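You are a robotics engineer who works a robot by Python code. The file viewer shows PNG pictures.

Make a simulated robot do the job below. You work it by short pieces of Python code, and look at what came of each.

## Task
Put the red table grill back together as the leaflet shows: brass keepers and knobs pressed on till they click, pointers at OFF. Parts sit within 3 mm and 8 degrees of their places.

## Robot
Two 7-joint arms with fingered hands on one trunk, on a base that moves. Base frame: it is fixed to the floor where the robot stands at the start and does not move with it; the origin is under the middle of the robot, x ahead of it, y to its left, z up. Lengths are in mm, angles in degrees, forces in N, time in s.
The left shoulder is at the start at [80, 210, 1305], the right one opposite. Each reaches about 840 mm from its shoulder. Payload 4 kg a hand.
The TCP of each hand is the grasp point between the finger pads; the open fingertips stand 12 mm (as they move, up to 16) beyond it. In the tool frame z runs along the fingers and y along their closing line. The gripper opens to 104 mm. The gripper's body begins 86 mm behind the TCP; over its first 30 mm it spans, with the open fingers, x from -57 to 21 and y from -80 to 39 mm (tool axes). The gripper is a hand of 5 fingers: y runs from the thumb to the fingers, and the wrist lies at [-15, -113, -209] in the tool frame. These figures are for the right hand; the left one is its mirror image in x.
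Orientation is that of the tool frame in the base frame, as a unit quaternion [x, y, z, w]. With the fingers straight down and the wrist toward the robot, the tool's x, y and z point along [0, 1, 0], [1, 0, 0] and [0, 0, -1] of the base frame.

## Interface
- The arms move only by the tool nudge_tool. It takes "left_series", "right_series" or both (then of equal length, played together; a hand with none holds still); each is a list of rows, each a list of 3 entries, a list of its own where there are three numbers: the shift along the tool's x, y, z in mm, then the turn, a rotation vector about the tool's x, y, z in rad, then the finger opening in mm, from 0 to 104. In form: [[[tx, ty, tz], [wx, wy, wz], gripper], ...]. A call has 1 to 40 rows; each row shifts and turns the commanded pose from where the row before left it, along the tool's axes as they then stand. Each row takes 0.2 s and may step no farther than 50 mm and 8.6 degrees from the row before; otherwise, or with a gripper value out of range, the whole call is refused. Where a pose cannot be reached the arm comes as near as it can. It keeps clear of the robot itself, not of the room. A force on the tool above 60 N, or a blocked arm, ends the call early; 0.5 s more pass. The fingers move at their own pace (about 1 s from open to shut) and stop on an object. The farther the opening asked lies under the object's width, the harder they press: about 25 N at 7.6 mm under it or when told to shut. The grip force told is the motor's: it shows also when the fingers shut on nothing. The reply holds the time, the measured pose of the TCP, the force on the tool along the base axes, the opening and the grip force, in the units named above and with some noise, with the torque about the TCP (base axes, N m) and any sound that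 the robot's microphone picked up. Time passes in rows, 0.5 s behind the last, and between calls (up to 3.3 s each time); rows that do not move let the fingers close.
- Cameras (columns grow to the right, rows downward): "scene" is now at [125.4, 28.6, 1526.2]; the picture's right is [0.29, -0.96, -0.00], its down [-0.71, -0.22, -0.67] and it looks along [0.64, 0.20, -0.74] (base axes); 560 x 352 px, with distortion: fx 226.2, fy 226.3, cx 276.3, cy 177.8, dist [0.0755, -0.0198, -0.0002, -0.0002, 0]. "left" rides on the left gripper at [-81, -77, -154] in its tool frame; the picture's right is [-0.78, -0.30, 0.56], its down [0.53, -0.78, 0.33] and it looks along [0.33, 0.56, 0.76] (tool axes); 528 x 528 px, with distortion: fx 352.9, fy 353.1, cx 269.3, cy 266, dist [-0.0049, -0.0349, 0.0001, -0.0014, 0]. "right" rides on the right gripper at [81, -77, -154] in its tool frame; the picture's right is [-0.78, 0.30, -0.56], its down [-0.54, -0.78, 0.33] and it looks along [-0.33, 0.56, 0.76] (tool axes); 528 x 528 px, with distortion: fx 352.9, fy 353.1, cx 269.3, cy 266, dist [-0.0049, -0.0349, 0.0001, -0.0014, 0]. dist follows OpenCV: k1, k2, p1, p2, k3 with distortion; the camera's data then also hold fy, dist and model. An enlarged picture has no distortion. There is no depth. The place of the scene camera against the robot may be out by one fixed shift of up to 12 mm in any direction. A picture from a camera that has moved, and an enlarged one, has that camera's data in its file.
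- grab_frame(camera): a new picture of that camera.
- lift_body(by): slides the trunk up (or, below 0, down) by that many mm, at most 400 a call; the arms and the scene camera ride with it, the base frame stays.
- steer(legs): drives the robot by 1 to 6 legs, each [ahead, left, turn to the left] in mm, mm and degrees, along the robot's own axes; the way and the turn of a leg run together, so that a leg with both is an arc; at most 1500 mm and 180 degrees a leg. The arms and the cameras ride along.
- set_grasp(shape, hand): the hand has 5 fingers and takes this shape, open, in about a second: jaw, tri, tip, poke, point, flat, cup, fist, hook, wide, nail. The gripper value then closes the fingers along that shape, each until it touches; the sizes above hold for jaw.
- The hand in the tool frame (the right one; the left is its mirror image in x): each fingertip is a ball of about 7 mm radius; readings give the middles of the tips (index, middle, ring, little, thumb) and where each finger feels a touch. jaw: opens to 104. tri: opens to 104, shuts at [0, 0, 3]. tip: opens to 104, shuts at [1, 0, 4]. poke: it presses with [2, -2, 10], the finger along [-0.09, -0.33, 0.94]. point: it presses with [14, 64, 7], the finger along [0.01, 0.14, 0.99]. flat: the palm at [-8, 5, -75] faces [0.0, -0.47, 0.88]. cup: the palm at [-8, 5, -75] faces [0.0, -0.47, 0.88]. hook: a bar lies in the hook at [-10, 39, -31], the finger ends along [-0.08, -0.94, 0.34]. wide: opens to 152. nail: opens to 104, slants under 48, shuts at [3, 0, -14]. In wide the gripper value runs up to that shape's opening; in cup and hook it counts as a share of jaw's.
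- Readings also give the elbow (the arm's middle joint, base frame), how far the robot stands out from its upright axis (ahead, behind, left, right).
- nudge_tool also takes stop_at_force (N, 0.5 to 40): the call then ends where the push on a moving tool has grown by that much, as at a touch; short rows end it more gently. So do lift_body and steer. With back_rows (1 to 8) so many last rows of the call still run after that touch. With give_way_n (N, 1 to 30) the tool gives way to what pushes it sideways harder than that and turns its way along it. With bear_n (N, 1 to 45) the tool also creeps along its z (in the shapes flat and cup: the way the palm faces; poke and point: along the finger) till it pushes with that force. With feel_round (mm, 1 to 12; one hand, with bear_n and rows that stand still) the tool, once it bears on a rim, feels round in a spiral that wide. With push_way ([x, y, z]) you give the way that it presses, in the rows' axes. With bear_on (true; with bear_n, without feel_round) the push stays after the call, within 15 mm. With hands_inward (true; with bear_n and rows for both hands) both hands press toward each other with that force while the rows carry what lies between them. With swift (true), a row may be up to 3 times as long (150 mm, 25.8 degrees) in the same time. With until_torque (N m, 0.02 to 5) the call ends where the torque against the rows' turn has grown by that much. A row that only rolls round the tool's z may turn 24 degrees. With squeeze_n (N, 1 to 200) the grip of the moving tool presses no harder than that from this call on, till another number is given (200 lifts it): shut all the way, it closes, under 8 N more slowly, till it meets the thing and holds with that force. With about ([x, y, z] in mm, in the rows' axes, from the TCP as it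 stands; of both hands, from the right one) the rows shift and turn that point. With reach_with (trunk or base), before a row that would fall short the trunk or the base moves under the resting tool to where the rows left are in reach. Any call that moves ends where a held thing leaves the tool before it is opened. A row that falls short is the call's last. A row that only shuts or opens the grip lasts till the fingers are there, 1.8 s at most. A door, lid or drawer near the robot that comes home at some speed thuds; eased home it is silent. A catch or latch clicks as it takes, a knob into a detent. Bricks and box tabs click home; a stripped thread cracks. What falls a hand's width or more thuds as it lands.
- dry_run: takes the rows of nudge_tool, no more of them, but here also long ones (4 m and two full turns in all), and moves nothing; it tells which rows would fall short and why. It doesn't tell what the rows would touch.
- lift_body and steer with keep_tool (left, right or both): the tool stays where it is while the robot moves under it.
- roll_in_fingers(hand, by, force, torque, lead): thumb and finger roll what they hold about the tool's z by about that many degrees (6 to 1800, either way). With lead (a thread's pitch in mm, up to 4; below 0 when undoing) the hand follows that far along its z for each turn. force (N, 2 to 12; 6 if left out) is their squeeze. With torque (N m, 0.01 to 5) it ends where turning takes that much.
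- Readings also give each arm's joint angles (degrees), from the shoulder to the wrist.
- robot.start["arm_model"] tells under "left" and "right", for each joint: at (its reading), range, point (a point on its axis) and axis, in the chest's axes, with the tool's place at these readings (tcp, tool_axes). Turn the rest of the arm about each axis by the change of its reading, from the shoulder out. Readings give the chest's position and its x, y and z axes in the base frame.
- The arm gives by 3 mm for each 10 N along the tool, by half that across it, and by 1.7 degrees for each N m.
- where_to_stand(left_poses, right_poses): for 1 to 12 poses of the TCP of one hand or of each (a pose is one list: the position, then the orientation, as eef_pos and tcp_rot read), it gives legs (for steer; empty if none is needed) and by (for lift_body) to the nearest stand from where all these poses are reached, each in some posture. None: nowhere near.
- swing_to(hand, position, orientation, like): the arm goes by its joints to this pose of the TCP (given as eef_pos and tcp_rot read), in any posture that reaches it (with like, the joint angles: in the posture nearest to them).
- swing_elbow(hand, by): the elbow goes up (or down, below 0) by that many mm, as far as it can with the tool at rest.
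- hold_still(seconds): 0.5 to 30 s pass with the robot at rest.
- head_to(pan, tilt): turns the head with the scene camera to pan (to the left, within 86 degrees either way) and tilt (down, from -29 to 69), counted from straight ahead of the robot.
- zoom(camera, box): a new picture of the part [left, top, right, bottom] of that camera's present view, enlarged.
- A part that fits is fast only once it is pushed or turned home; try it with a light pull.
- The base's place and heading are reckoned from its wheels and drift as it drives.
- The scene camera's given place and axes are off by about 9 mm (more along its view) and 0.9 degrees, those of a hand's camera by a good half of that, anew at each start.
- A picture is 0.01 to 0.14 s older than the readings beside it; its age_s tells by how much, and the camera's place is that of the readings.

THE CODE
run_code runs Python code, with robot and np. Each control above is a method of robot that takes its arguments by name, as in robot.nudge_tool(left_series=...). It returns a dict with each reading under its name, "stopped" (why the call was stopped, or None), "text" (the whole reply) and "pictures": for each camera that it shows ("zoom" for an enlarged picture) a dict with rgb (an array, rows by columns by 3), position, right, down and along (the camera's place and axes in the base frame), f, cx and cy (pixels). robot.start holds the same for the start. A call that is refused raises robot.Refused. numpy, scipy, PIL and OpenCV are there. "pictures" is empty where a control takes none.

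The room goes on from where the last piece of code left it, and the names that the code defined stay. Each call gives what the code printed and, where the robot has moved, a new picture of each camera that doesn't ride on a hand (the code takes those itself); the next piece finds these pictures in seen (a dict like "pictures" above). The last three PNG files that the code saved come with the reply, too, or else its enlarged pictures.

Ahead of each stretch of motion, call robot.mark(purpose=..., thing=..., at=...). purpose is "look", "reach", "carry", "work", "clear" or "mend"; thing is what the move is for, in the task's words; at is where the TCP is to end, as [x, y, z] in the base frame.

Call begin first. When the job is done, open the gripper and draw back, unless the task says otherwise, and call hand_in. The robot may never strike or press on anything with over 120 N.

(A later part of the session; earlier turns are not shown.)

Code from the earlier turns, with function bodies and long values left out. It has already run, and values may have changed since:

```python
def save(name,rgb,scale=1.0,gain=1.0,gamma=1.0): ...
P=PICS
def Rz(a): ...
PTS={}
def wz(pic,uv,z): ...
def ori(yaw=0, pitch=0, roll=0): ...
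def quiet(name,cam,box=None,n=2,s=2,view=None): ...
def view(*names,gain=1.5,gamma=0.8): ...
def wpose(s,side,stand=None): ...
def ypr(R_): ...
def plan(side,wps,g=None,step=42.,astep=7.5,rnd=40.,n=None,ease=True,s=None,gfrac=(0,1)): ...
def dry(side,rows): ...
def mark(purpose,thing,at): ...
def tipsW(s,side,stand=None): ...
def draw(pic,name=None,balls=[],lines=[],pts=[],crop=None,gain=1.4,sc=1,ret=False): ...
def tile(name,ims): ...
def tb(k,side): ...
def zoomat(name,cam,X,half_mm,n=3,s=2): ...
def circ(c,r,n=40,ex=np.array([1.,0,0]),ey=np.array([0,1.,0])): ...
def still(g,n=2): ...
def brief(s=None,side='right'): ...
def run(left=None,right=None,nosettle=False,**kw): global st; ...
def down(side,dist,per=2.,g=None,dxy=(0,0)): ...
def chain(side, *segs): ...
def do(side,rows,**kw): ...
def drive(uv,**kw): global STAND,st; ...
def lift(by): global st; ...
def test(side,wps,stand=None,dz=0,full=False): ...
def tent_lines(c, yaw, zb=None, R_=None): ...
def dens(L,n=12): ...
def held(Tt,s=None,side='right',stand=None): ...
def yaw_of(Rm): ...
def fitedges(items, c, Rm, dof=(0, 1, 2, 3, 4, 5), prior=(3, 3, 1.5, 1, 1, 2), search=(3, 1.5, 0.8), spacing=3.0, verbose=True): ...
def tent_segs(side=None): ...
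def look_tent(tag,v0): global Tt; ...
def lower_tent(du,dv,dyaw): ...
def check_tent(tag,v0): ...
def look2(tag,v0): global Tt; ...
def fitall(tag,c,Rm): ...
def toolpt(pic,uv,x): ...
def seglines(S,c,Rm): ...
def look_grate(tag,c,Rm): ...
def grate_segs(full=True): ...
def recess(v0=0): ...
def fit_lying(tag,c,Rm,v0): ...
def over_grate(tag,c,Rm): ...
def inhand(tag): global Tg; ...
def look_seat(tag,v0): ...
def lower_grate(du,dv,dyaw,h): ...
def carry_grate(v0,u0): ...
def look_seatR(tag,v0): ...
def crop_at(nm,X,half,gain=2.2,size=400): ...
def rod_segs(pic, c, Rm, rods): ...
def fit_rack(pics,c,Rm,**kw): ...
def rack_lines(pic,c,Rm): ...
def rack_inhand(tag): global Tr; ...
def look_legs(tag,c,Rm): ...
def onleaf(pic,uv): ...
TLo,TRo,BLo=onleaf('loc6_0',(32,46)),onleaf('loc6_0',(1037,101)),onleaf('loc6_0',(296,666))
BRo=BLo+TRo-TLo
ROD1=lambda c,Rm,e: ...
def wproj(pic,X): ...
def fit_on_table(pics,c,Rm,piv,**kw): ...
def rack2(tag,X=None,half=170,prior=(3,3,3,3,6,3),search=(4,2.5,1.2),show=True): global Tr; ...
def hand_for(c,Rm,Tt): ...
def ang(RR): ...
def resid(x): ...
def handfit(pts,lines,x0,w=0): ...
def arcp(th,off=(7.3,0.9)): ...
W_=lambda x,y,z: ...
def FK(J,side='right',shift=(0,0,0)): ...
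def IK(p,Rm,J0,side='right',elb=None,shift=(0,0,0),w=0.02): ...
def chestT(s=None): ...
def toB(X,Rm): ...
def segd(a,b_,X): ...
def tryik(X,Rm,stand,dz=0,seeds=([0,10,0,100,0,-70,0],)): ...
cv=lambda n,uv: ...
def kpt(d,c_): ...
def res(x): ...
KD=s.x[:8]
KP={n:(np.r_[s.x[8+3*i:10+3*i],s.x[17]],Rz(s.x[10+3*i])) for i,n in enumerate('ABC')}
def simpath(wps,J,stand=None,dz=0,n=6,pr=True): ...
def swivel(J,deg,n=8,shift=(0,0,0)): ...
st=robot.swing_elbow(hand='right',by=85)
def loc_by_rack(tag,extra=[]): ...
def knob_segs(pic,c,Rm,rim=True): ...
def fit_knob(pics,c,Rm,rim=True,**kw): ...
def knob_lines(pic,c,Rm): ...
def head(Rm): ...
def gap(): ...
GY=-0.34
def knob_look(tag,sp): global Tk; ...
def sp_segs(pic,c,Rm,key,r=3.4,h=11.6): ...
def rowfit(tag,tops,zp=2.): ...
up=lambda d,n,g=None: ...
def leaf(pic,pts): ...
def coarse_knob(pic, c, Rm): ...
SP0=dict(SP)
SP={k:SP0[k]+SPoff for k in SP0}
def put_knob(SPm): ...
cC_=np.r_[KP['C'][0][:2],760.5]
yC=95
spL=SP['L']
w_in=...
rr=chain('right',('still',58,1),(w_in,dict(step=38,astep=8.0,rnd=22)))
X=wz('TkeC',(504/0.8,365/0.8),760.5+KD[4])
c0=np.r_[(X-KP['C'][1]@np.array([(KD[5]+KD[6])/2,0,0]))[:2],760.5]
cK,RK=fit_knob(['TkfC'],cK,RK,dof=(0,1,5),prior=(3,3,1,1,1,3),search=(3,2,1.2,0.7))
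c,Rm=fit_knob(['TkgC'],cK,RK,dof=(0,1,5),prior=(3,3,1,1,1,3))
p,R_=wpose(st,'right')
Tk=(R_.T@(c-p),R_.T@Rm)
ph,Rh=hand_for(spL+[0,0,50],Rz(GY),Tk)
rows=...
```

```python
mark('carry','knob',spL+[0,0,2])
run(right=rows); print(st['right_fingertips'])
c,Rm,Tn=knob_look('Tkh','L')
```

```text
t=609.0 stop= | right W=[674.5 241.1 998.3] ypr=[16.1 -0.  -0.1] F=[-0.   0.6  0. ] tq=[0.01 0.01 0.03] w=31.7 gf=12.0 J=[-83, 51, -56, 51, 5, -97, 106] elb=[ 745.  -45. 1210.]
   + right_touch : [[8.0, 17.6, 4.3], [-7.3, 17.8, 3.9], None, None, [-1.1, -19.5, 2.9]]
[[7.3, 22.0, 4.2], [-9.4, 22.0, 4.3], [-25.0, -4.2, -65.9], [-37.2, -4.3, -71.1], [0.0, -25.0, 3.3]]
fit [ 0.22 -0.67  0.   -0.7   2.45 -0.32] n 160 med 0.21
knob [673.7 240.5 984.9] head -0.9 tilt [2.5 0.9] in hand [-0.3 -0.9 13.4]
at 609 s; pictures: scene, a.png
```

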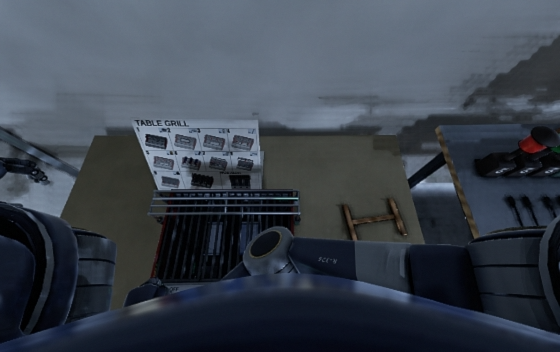

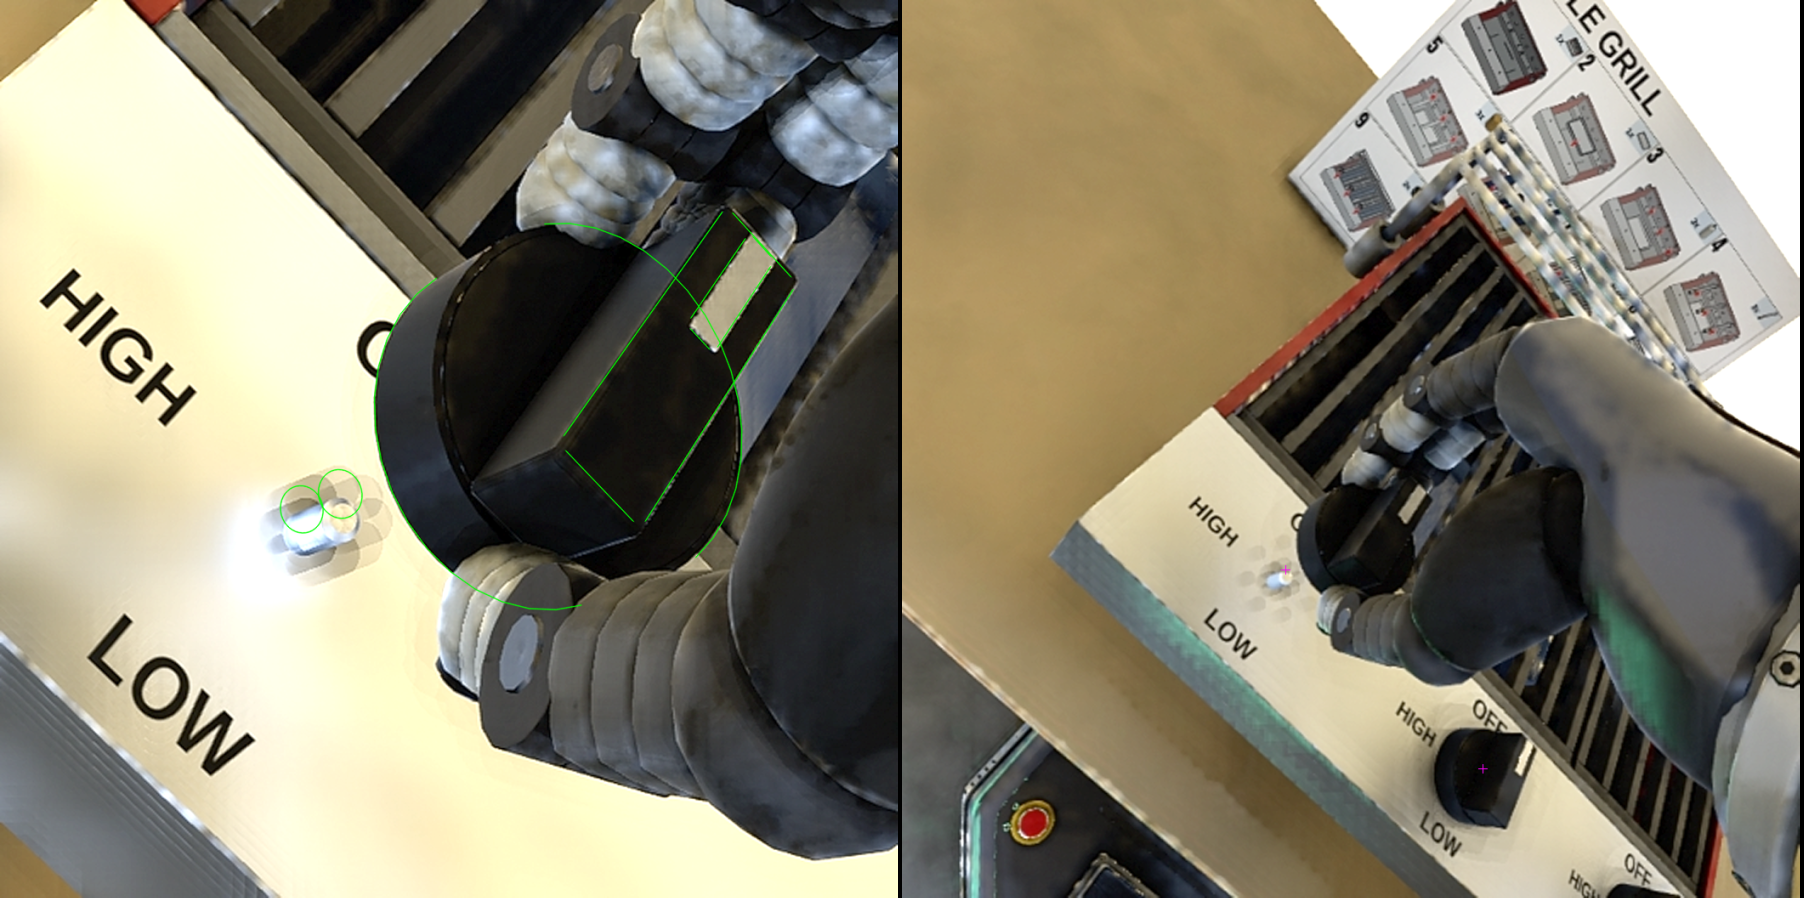

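```python
Tk=Tn
X0=wz('Tkh',(341/0.85,517/0.85),936.6); zoomat('TkhL','right',X0-[0,0,5],14,n=4); zoomat('TkhM','right',SP['M']+[-3,-1,5],36,n=4)
cM,RM=fit_knob(['TkhM'],np.r_[X0[:2]+[-0.7,-130],926.],Rz(-1),dof=(0,1,5),prior=(3,3,1,1,1,3),search=(3,2,1.2,0.7)); print(X0,cM,head(RM))
tile('a',[draw('TkhL',lines=[circ(X0,2.2)],gain=0.9,sc=0.7,ret=True),draw('TkhM',lines=knob_lines('TkhM',cM,RM),gain=1.5,sc=0.7,ret=True)])
```

```text
fit [-0.02 -0.29  0.    0.    0.   -1.59] n 137 med 0.23
[673.   238.94 936.6 ] [672.28 108.65 926.  ] 357.407346448047
at 609 s; pictures: a.png
```

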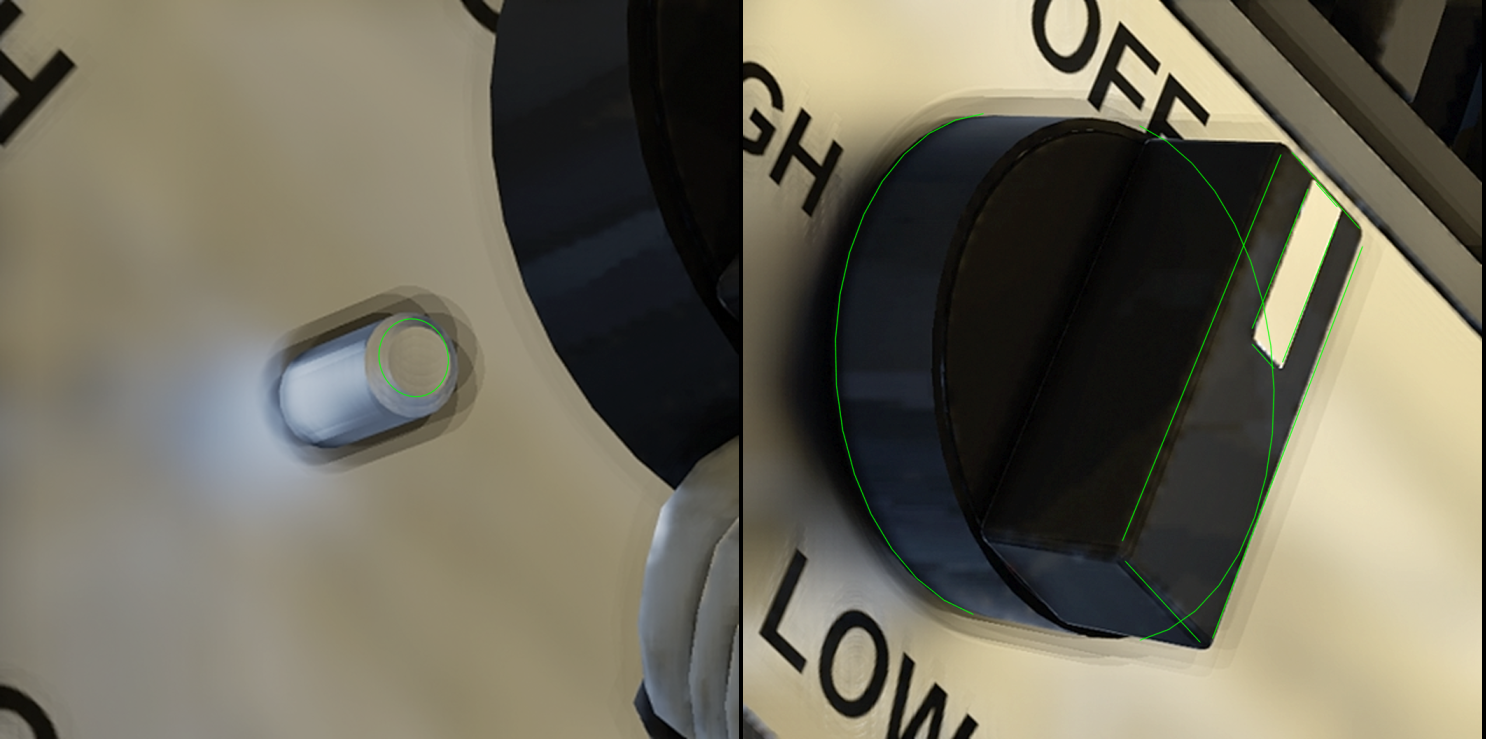

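```python
SPl=wz('TkhL',(418/0.7,359/0.7),936.7); print(SPl)
c,Rm=put_knob(SPl)
zoomat('Tki','right',c+[0,0,8],45,n=4); draw('Tki','a',lines=knob_lines('Tki',c,Rm),gain=1.6,sc=0.7)
```

```text
[673.07 238.7  936.7 ]
[673.54 239.15 955.13] [16.64  1.3   0.02]
t=610.5 stop= | right W=[675.  240.  955.1] ypr=[16.7  1.4  0.1] F=[-0.1  0.2  0.2] tq=[-0.02 -0.    0.  ] w=31.7 gf=12.8 J=[-86, 49, -57, 44, 3, -91, 109] elb=[ 737.  -52. 1202.]
   + right_touch : [[7.0, 18.4, 4.6], [-8.0, 18.6, 3.6], None, None, [-1.5, -19.5, 2.7]]
left to go [-1.46 -0.84 -4.93]
t=612.5 stop= | right W=[674.3 240.3 940. ] ypr=[16.7  1.3  0.2] F=[-1.2 -0.8  1.4] tq=[0.03 0.02 0.01] w=30.5 gf=13.8 J=[-87, 48, -57, 41, 3, -88, 110] elb=[ 730.  -53. 1207.]
   + right_touch : [[7.5, 17.2, 4.2], [-8.0, 16.7, 4.6], None, None, [-2.0, -19.1, 2.8]]
knob bottom vs spindle top [  0.8   1.2 -10.1] None [[8.5, 21.3, 3.7], [-8.9, 20.9, 4.7], [-25.0, -4.2, -65.9], [-37.2, -4.3, -71.1], [-0.8, -25.2, 2.8]]
at 613 s; pictures: scene, a.png
```

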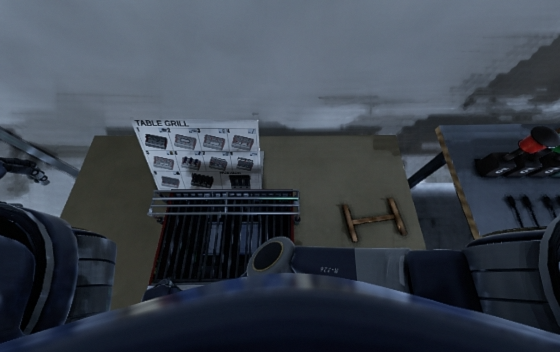

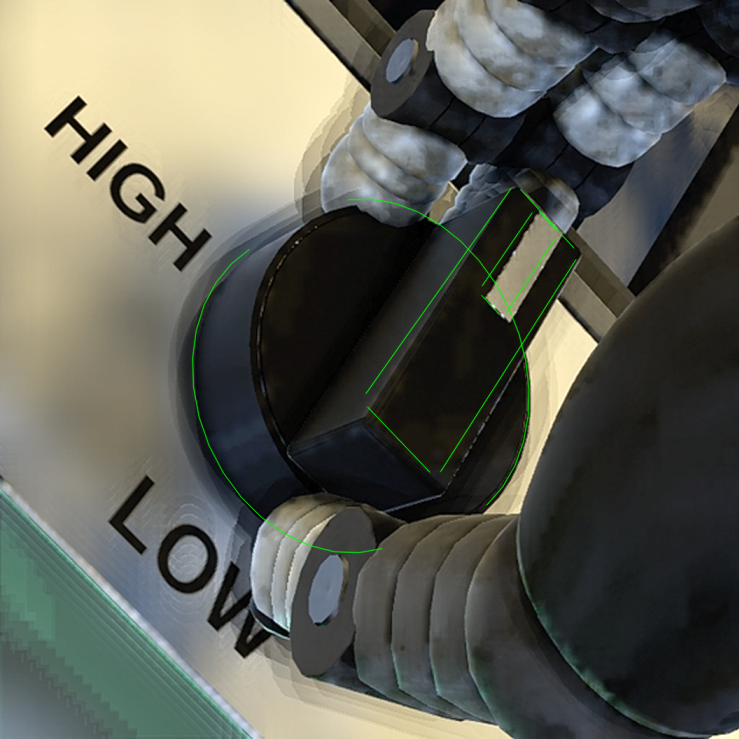

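```python
mark('work','knob',SPl)
run(right=down('right',10,per=2,dxy=(-0.3,-0.3)),stop_at_force=27,squeeze_n=25)
c,Rm=held(Tk); print('hand-based knob bottom vs spindle top',(c-SPl).round(1),st.get('heard'),st['right_fingertips'],st['stopped'])
if st.get('heard') and 'snap' in str(st.get('heard')):
    Fz=st['right_contact_force'][2]; d=0.38*Fz+1.6
    run(right=up(d-2,3)+up(2,2),squeeze_n=15); print(st.get('heard'))
c,Rm=held(Tk); zoomat('Tkj','right',c+[0,0,8],45,n=4); c2,Rm2=fit_knob(['Tkj'],c,Rz(head(Rm)),dof=(0,1,2,5),prior=(0.5,0.5,3,1,1,3)); print((c2-SPl).round(1),head(Rm2)); draw('Tkj','a',lines=knob_lines('Tkj',c2,Rm2),gain=1.6,sc=0.7)
```

```text
t=613.9 stop= | right W=[674.5 241.8 938.3] ypr=[16.6  1.5  0.4] F=[-0.4 -2.8 15.7] tq=[-0.09  0.15 -0.01] w=28.1 gf=25.1 J=[-88, 49, -56, 39, 3, -87, 110] elb=[ 727.  -51. 1203.]
   + right_touch : [[7.1, 16.0, 2.5], [-9.2, 17.3, 2.3], None, None, [-1.9, -20.4, 4.2]]
   + heard : snap
hand-based knob bottom vs spindle top [  1.    2.8 -11.8] snap [[7.9, 19.9, 3.5], [-9.8, 20.2, 3.5], [-25.0, -4.2, -65.9], [-37.2, -4.3, -71.1], [-0.8, -25.2, 2.8]] None
t=615.0 stop= | right W=[675.1 240.  938. ] ypr=[16.7  1.4  0.2] F=[ 0.5 -0.   2.8] tq=[-0.    0.03  0.  ] w=30.1 gf=14.9 J=[-87, 48, -56, 40, 3, -88, 110] elb=[ 728.  -53. 1201.]
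   + right_touch : [[7.0, 16.7, 3.2], [-8.1, 16.9, 4.1], None, None, [-1.8, -21.1, 2.7]]
None
fit [-1.71 -0.25  2.73  0.    0.    3.47] n 153 med 0.23
[-0.1  0.6 -9.4] 3.166167691853939
at 615 s; pictures: scene, a.png
```

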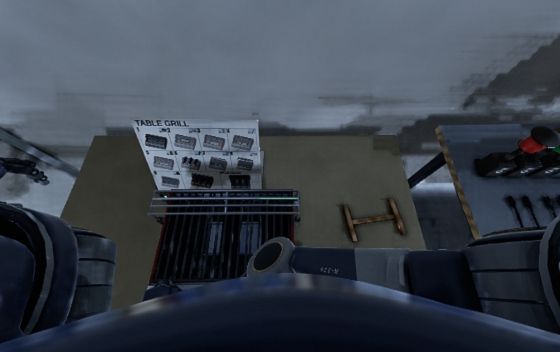

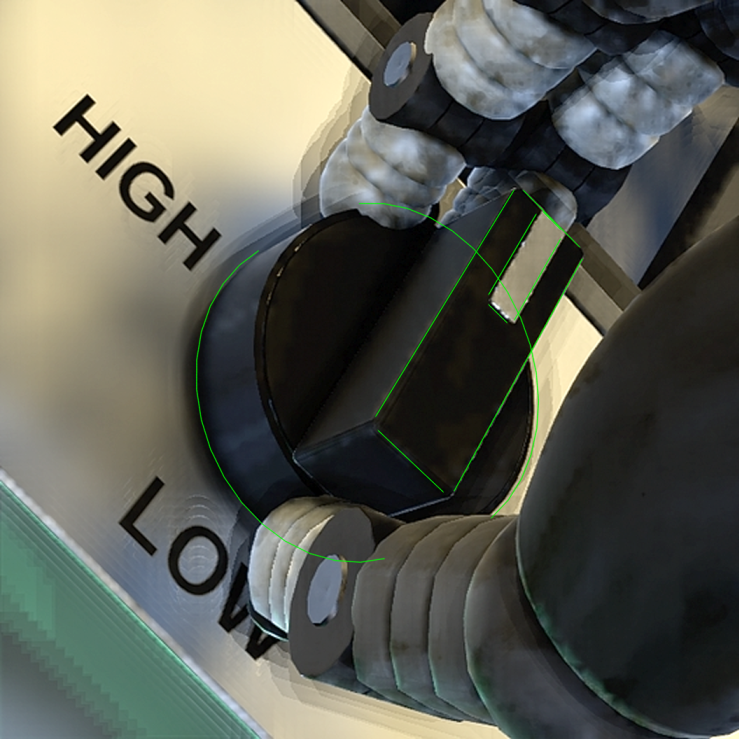

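```python
run(right=up(3,3)); print(st.get('heard'))
c,Rm=held(Tk); zoomat('Tkk','right',c+[0,0,8],45,n=4); c3,Rm3=fit_knob(['Tkk'],c2,Rm2,dof=(0,1,2,5),prior=(0.5,0.5,3,1,1,3)); print((c3-SPl).round(1),head(Rm3))
```

```text
t=616.1 stop= | right W=[675.6 240.9 939.9] ypr=[16.8  1.5  0. ] F=[-0.2  2.6 -2.7] tq=[0.03 0.01 0.04] w=30.2 gf=14.8 J=[-87, 48, -56, 41, 3, -88, 110] elb=[ 728.  -53. 1201.]
   + right_touch : [[7.3, 17.7, 3.7], [-7.6, 16.7, 4.6], None, None, [-1.5, -20.1, 2.3]]
None
fit [-0.78  1.61  1.57  0.    0.   -0.18] n 141 med 0.23
[-0.9  2.2 -7.8] 2.982281413732213
at 616 s; pictures: scene, 2500_zoom.png, 2501_zoom.png, 2502_zoom.png
```

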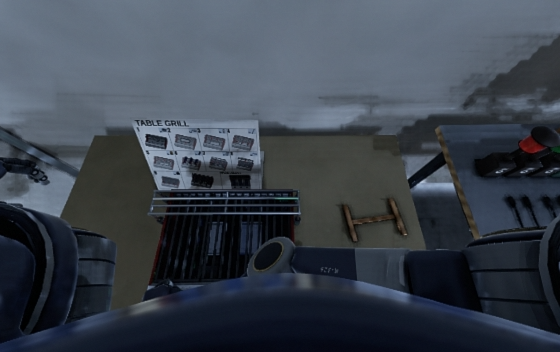

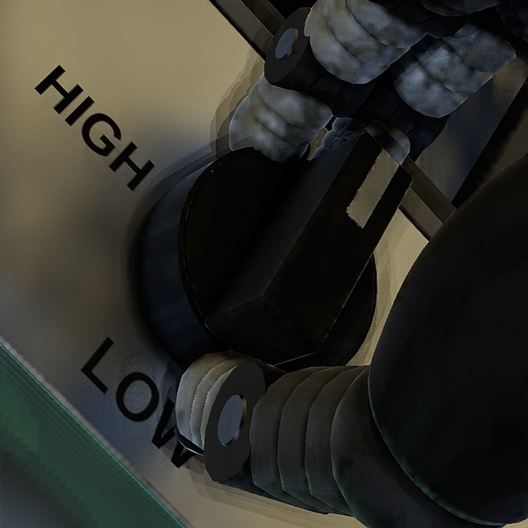

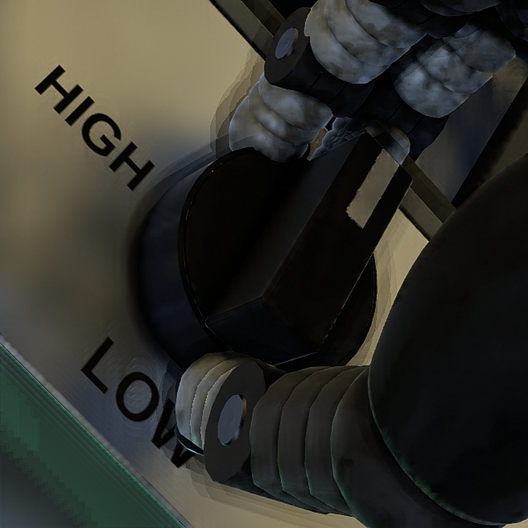

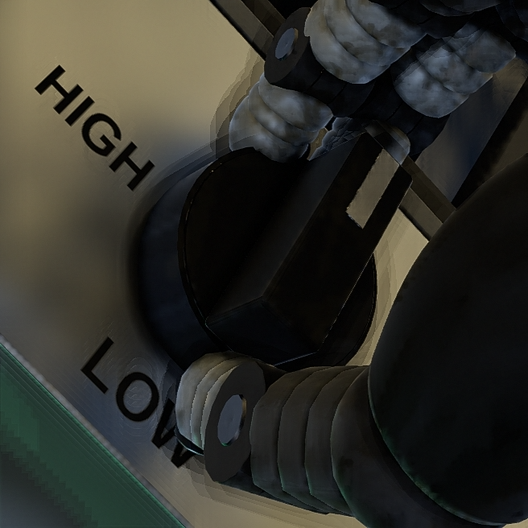

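```python
run(right=up(1.3,2)); Fz=st['right_contact_force'][2]
assert Fz<-3
p,R_=wpose(st,'right'); mark('clear','knob',p+[0,0,75])
do('right',chain('right',('still',60,1),([p+[0,0,75]],dict(step=30,g=80))),squeeze_n=200)
quiet('Tz0w','right',None,n=3); ims=[]; KF={}
for k,c0 in (('L',np.r_[SPl[:2],926.]),('M',np.r_[SPl[:2]+[-0.7,-130],926.]),('R',np.r_[SPl[:2]+[-1.4,-260],926.])):
    try:
        zoomat('Tz0'+k,'right',c0+[0,0,12],38,n=4); c,Rm=fit_knob(['Tz0'+k],c0,Rz(0),dof=(0,1,5),prior=(3,3,1,1,1,3),search=(3,2,1.2,0.7)); KF[k]=(c,Rm); print(k,c,head(Rm))
        ims.append(draw('Tz0'+k,lines=knob_lines('Tz0'+k,c,Rm),gain=1.6,sc=0.6,ret=True))
    except Exception as e: print(k,e)
tile('a',ims); view('Tz0w')
```

```text
t=616.7 stop= | right W=[675.7 241.1 940.2] ypr=[16.8  1.4 -0. ] F=[-0.5  1.4 -6.4] tq=[0.02 0.04 0.01] w=30.0 gf=14.8 J=[-87, 48, -56, 41, 3, -88, 110] elb=[ 730.  -56. 1204.]
   + right_touch : [[6.9, 17.2, 4.3], [-6.7, 17.0, 4.1], None, None, [-1.3, -19.9, 3.5]]
t=620.0 stop= | right W=[ 675.6  239.8 1016.9] ypr=[16.6  1.4  0.2] F=[ 0.  -0.2 -0.7] tq=[-0.05  0.01  0.02] w=81.3 gf=0.1 J=[-83, 51, -55, 55, 2, -101, 105] elb=[ 748.  -47. 1211.]
fit [0.49 0.98 0.   0.   0.   2.86] n 185 med 0.3
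L [673.57 239.67 926.  ] 2.861124606284344
fit [ 0.64  1.06  0.    0.    0.   -2.56] n 123 med 0.21
M [673.01 109.76 926.  ] 357.4401163540595
fit [ 0.05  2.09  0.    0.    0.   -3.51] n 12 med 0.03
R [671.73 -19.21 926.  ] 356.4935590903312
at 620 s; pictures: scene, a.png, Tz0w.png
```

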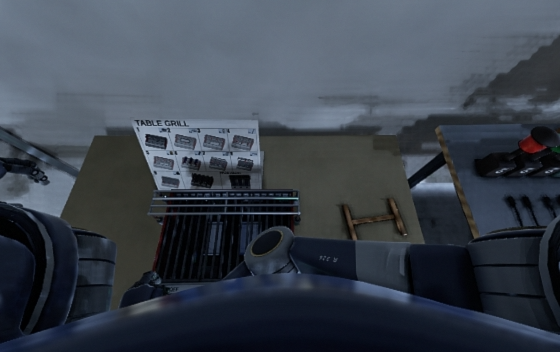

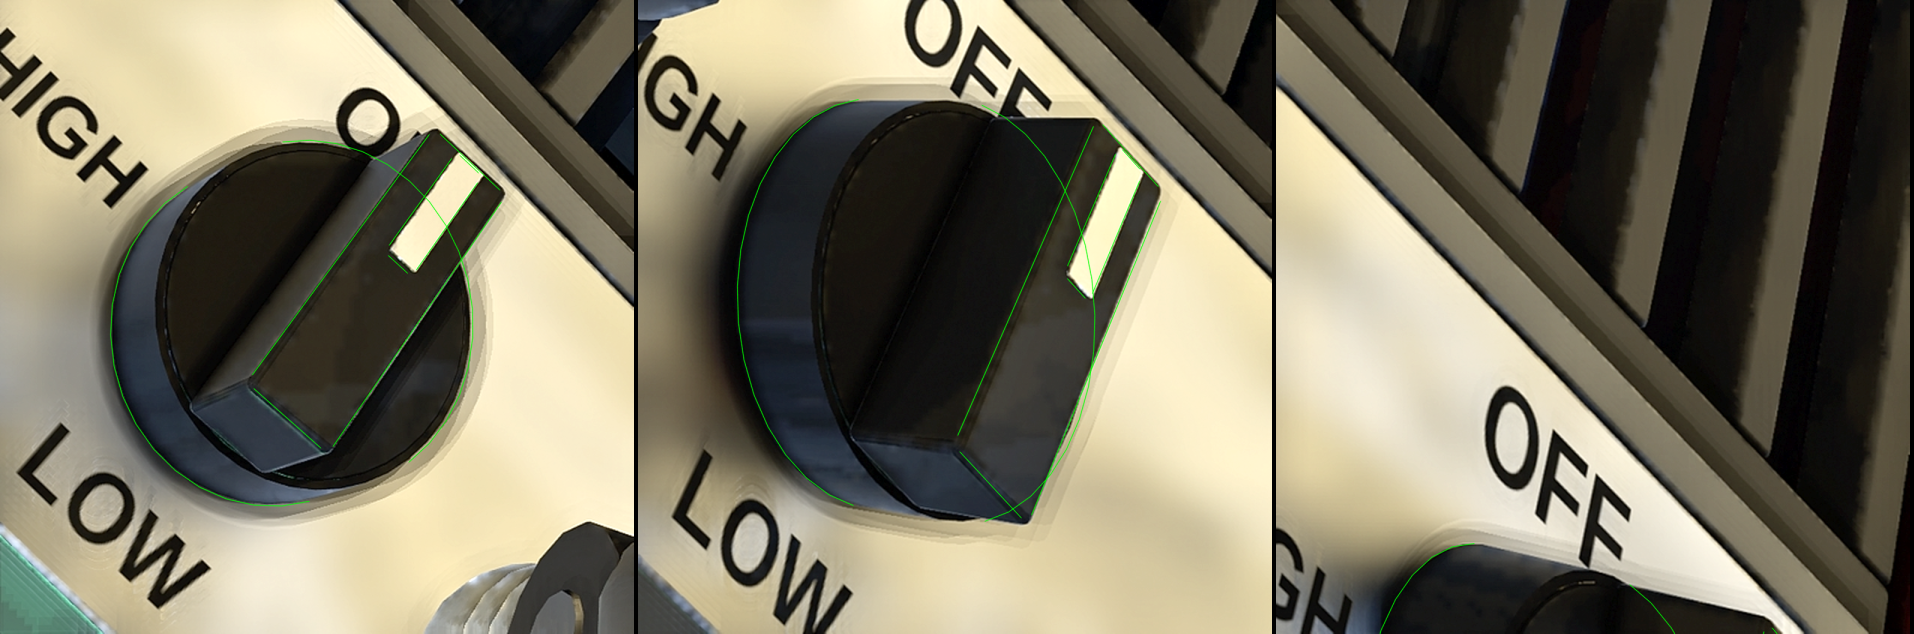

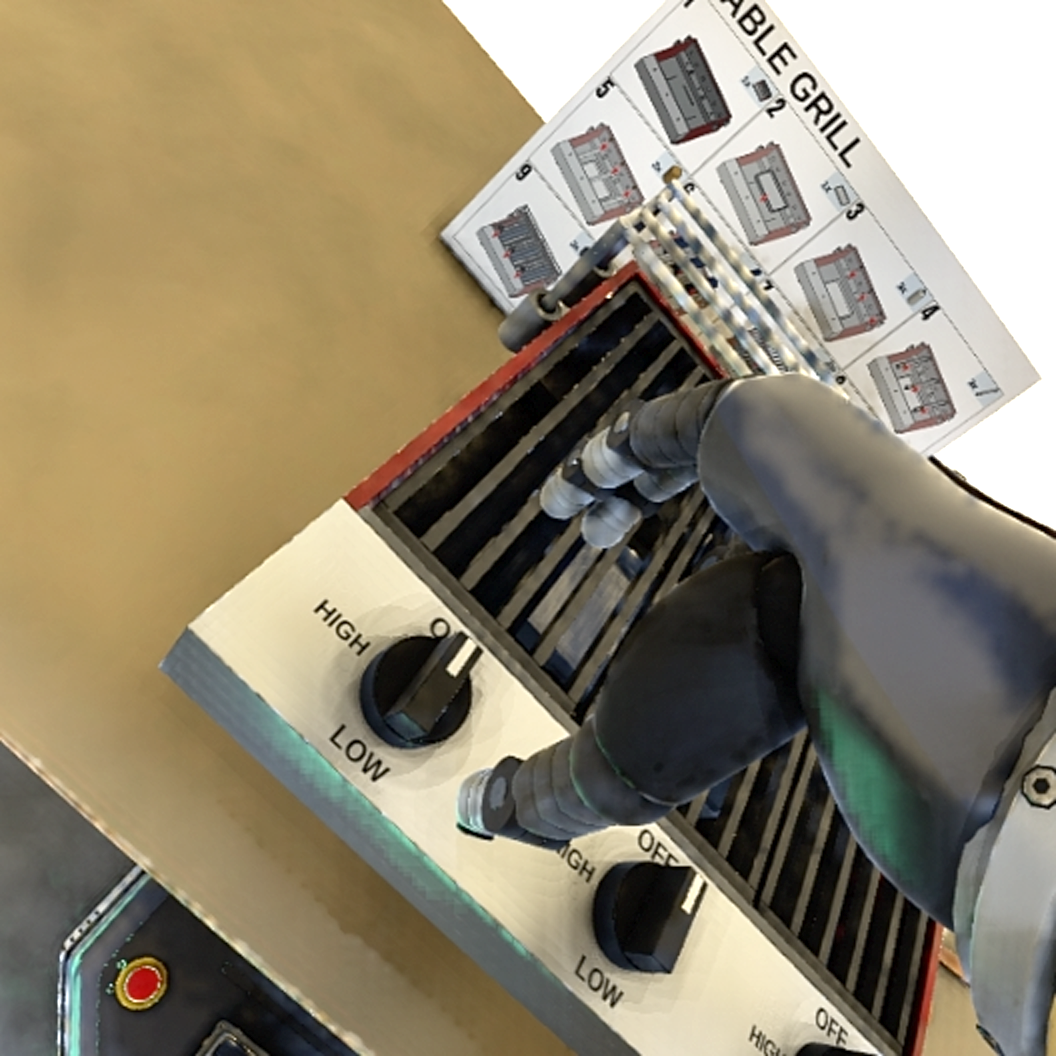

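```python
mark('clear','grill',[405,330,1017])
drive((350,30)); brief(); brief(st,'left')
loc_by_rack('Tz1')
zoomat('Tz1p','scene',np.array([674,109,940.]),125,n=4); zoomat('Tz1g','scene',np.array([830,107,930.]),260,n=4)
for k in 'LMR':
    c0=np.r_[SP0[k][:2],926.]; zoomat('Tz1'+k,'scene',c0+[0,0,14],30,n=4); c,Rm=fit_knob(['Tz1'+k],c0,Rz(0),dof=(0,1,5),prior=(3,3,1,1,1,3),search=(3,2,1.2,0.7)); print(k,c,round((head(Rm)-GY+180)%360-180,1))
view('Tz1p','Tz1g',gain=1.8)
```

```text
drove [-271.2   92.6    0. ] -> [349.2   32.07   0.  ] 17.5 t 622.5 None {}
t=622.5 stop= | right W=[ 402.8  332.6 1017.5] ypr=[16.4  1.6  0.1] F=[ 0.3 -0.4 -0.5] tq=[-0.01  0.    0.03] w=81.3 gf=0.1 J=[-83, 51, -55, 54, 2, -100, 105] elb=[ 474.   39. 1210.]
t=622.5 stop= | left W=[ 630.5  593.3 1144.8] ypr=[-22.4   0.    0.1] F=[ 0.1 -0.6 -0.9] tq=[ 0.   -0.03  0.01] w=49.0 gf=0.1 J=[102, 48, -40, 83, 70, -105, -63] elb=[ 369.  444. 1199.]
fit [ 3.1  -0.69  0.    0.    0.    0.09] n 765 med 0.11
fit [ 0.   -0.03  0.    0.    0.    0.  ] n 740 med 0.1
stand [-3.02 -5.31 -0.74] [346.64  33.84]
fit [-0.28 -0.44  0.    0.    0.    3.46] n 177 med 0.18
L [674.32 238.26 926.  ] 3.8
fit [-0.44 -0.45  0.    0.    0.   -1.85] n 152 med 0.15
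M [673.36 108.55 926.  ] -1.5
fit [-0.57 -0.54  0.    0.    0.   -1.24] n 157 med 0.14
R [672.53 -21.34 926.  ] -0.9
at 623 s; pictures: scene, a.png, Tz1p.png, Tz1g.png
```

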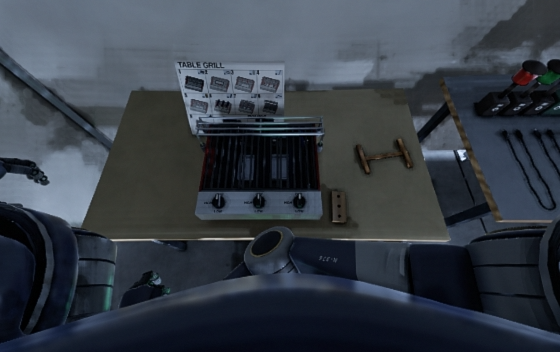

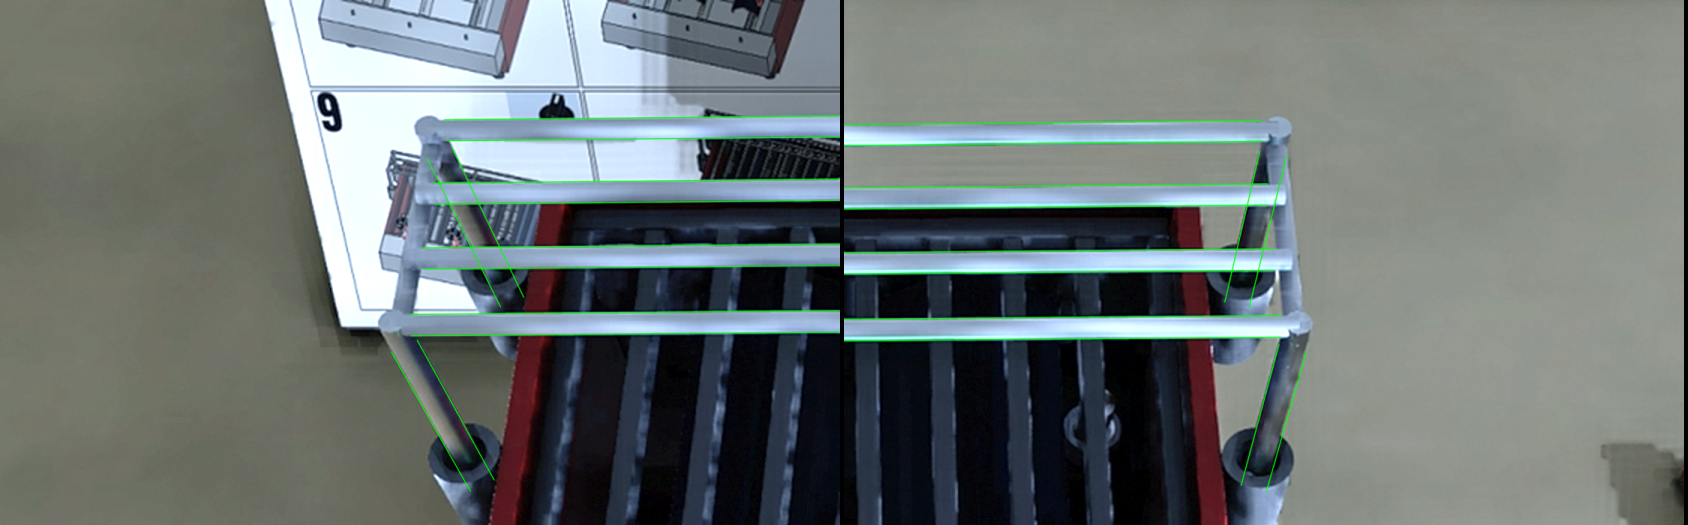

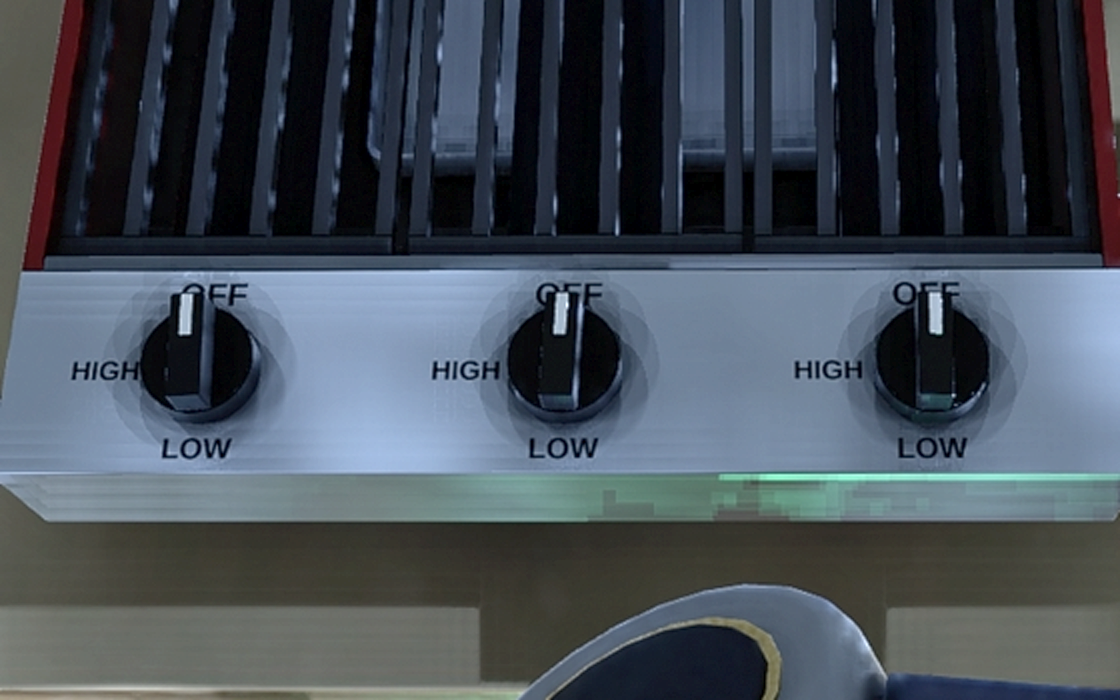

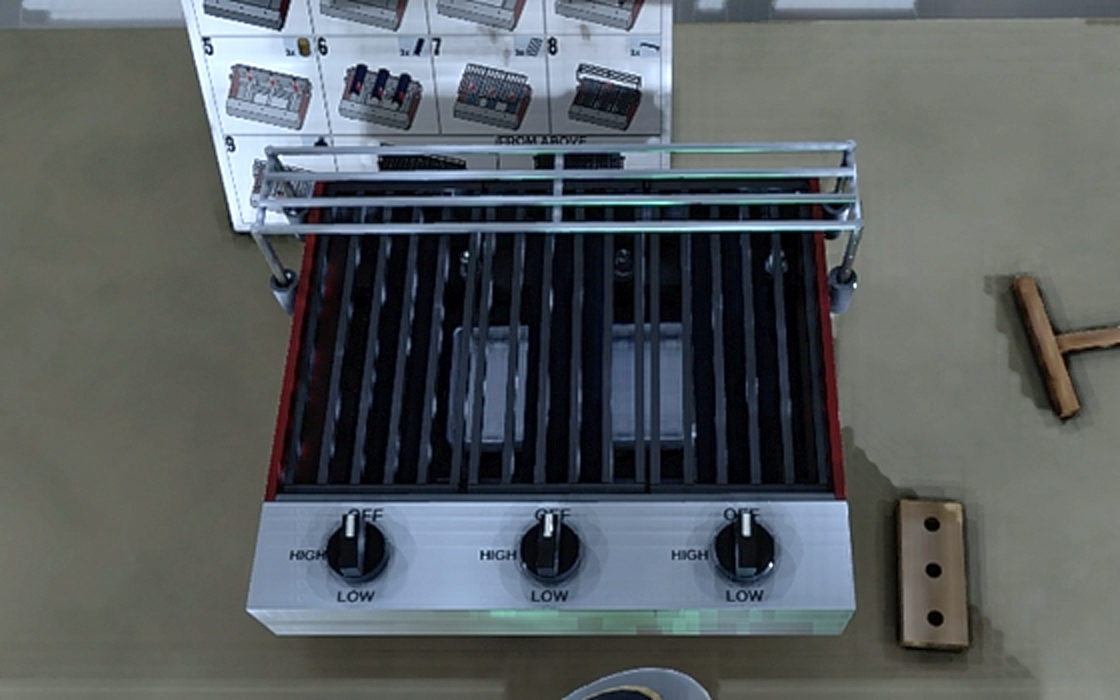

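```python
zoomat('Tz2g','scene',np.array([860,107,915.]),150,n=5); zoomat('Tz2o','scene',np.array([850,-330,770.]),190,n=3); zoomat('Tz2l','scene',np.array([1130,230,900.]),240,n=3)
L=[]
for k in ('bkBL','bkFL','bkFR'): print(k,PTS[k].round(1))
draw('Tz2g','a',gain=3.2)
tile('b',[draw('Tz2o',pts=[PTS[k] for k in ('bkBL','bkFL','bkFR')]+[np.array([994,-302,771.]),np.array([1018.6,-483,771.])],gain=1.8,sc=0.8,ret=True),draw('Tz2l',lines=[[BRo,BLo,TLo,TRo,BRo]],gain=1.4,sc=0.8,ret=True)])
first=[k for k in P if P[k]['cam']=='scene'][:6]; print(first)
save('c.png',robot.start['pictures']['scene']['rgb'],2,1.6,0.8)
```

```text
bkBL [ 772.1 -165.5  776.3]
bkFL [ 653.3 -153.7  776.4]
bkFR [ 648.4 -203.3  776.6]
['s0a', 's0b', 's0c', 's0d', 's1', 's2']
at 623 s; pictures: a.png, b.png, c.png
```

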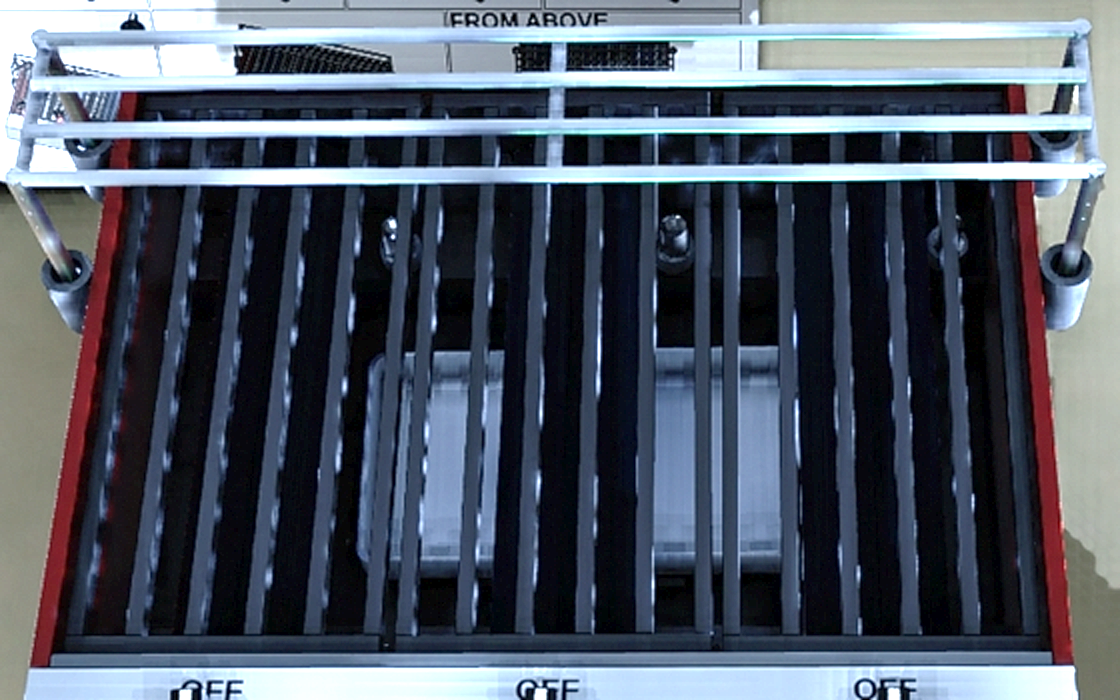

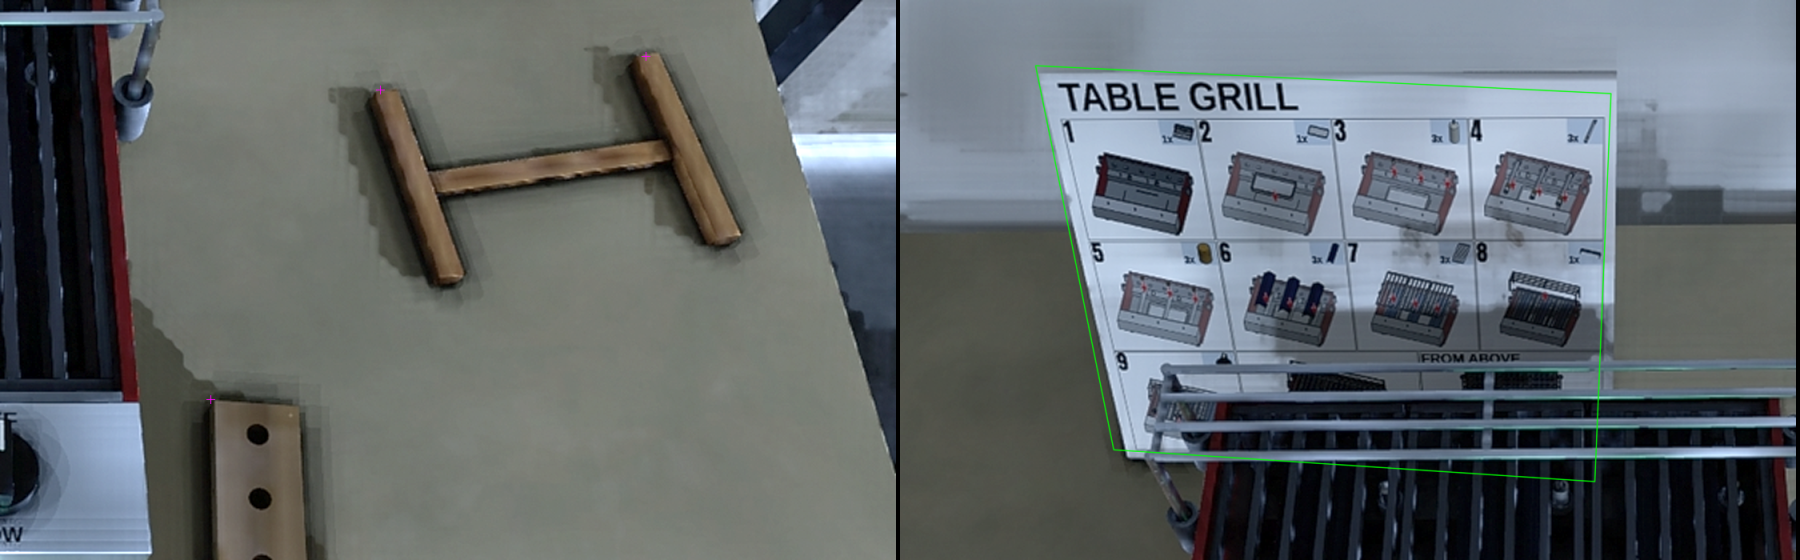

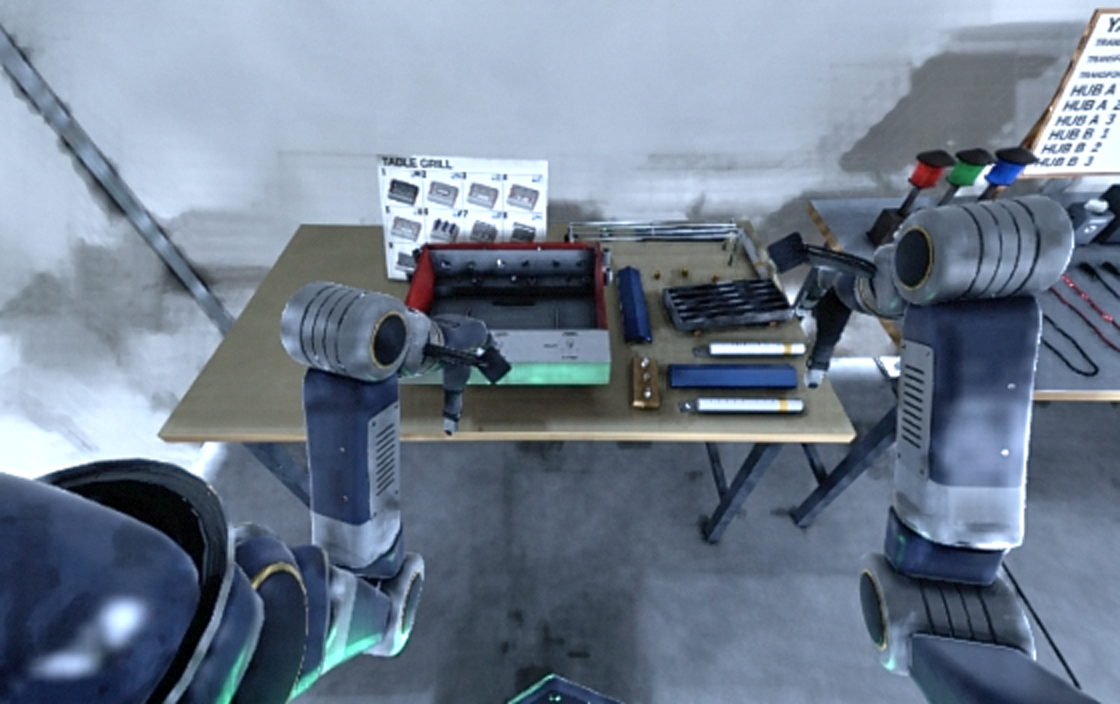

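Request:
hand_in()

```text
Handed in.
```

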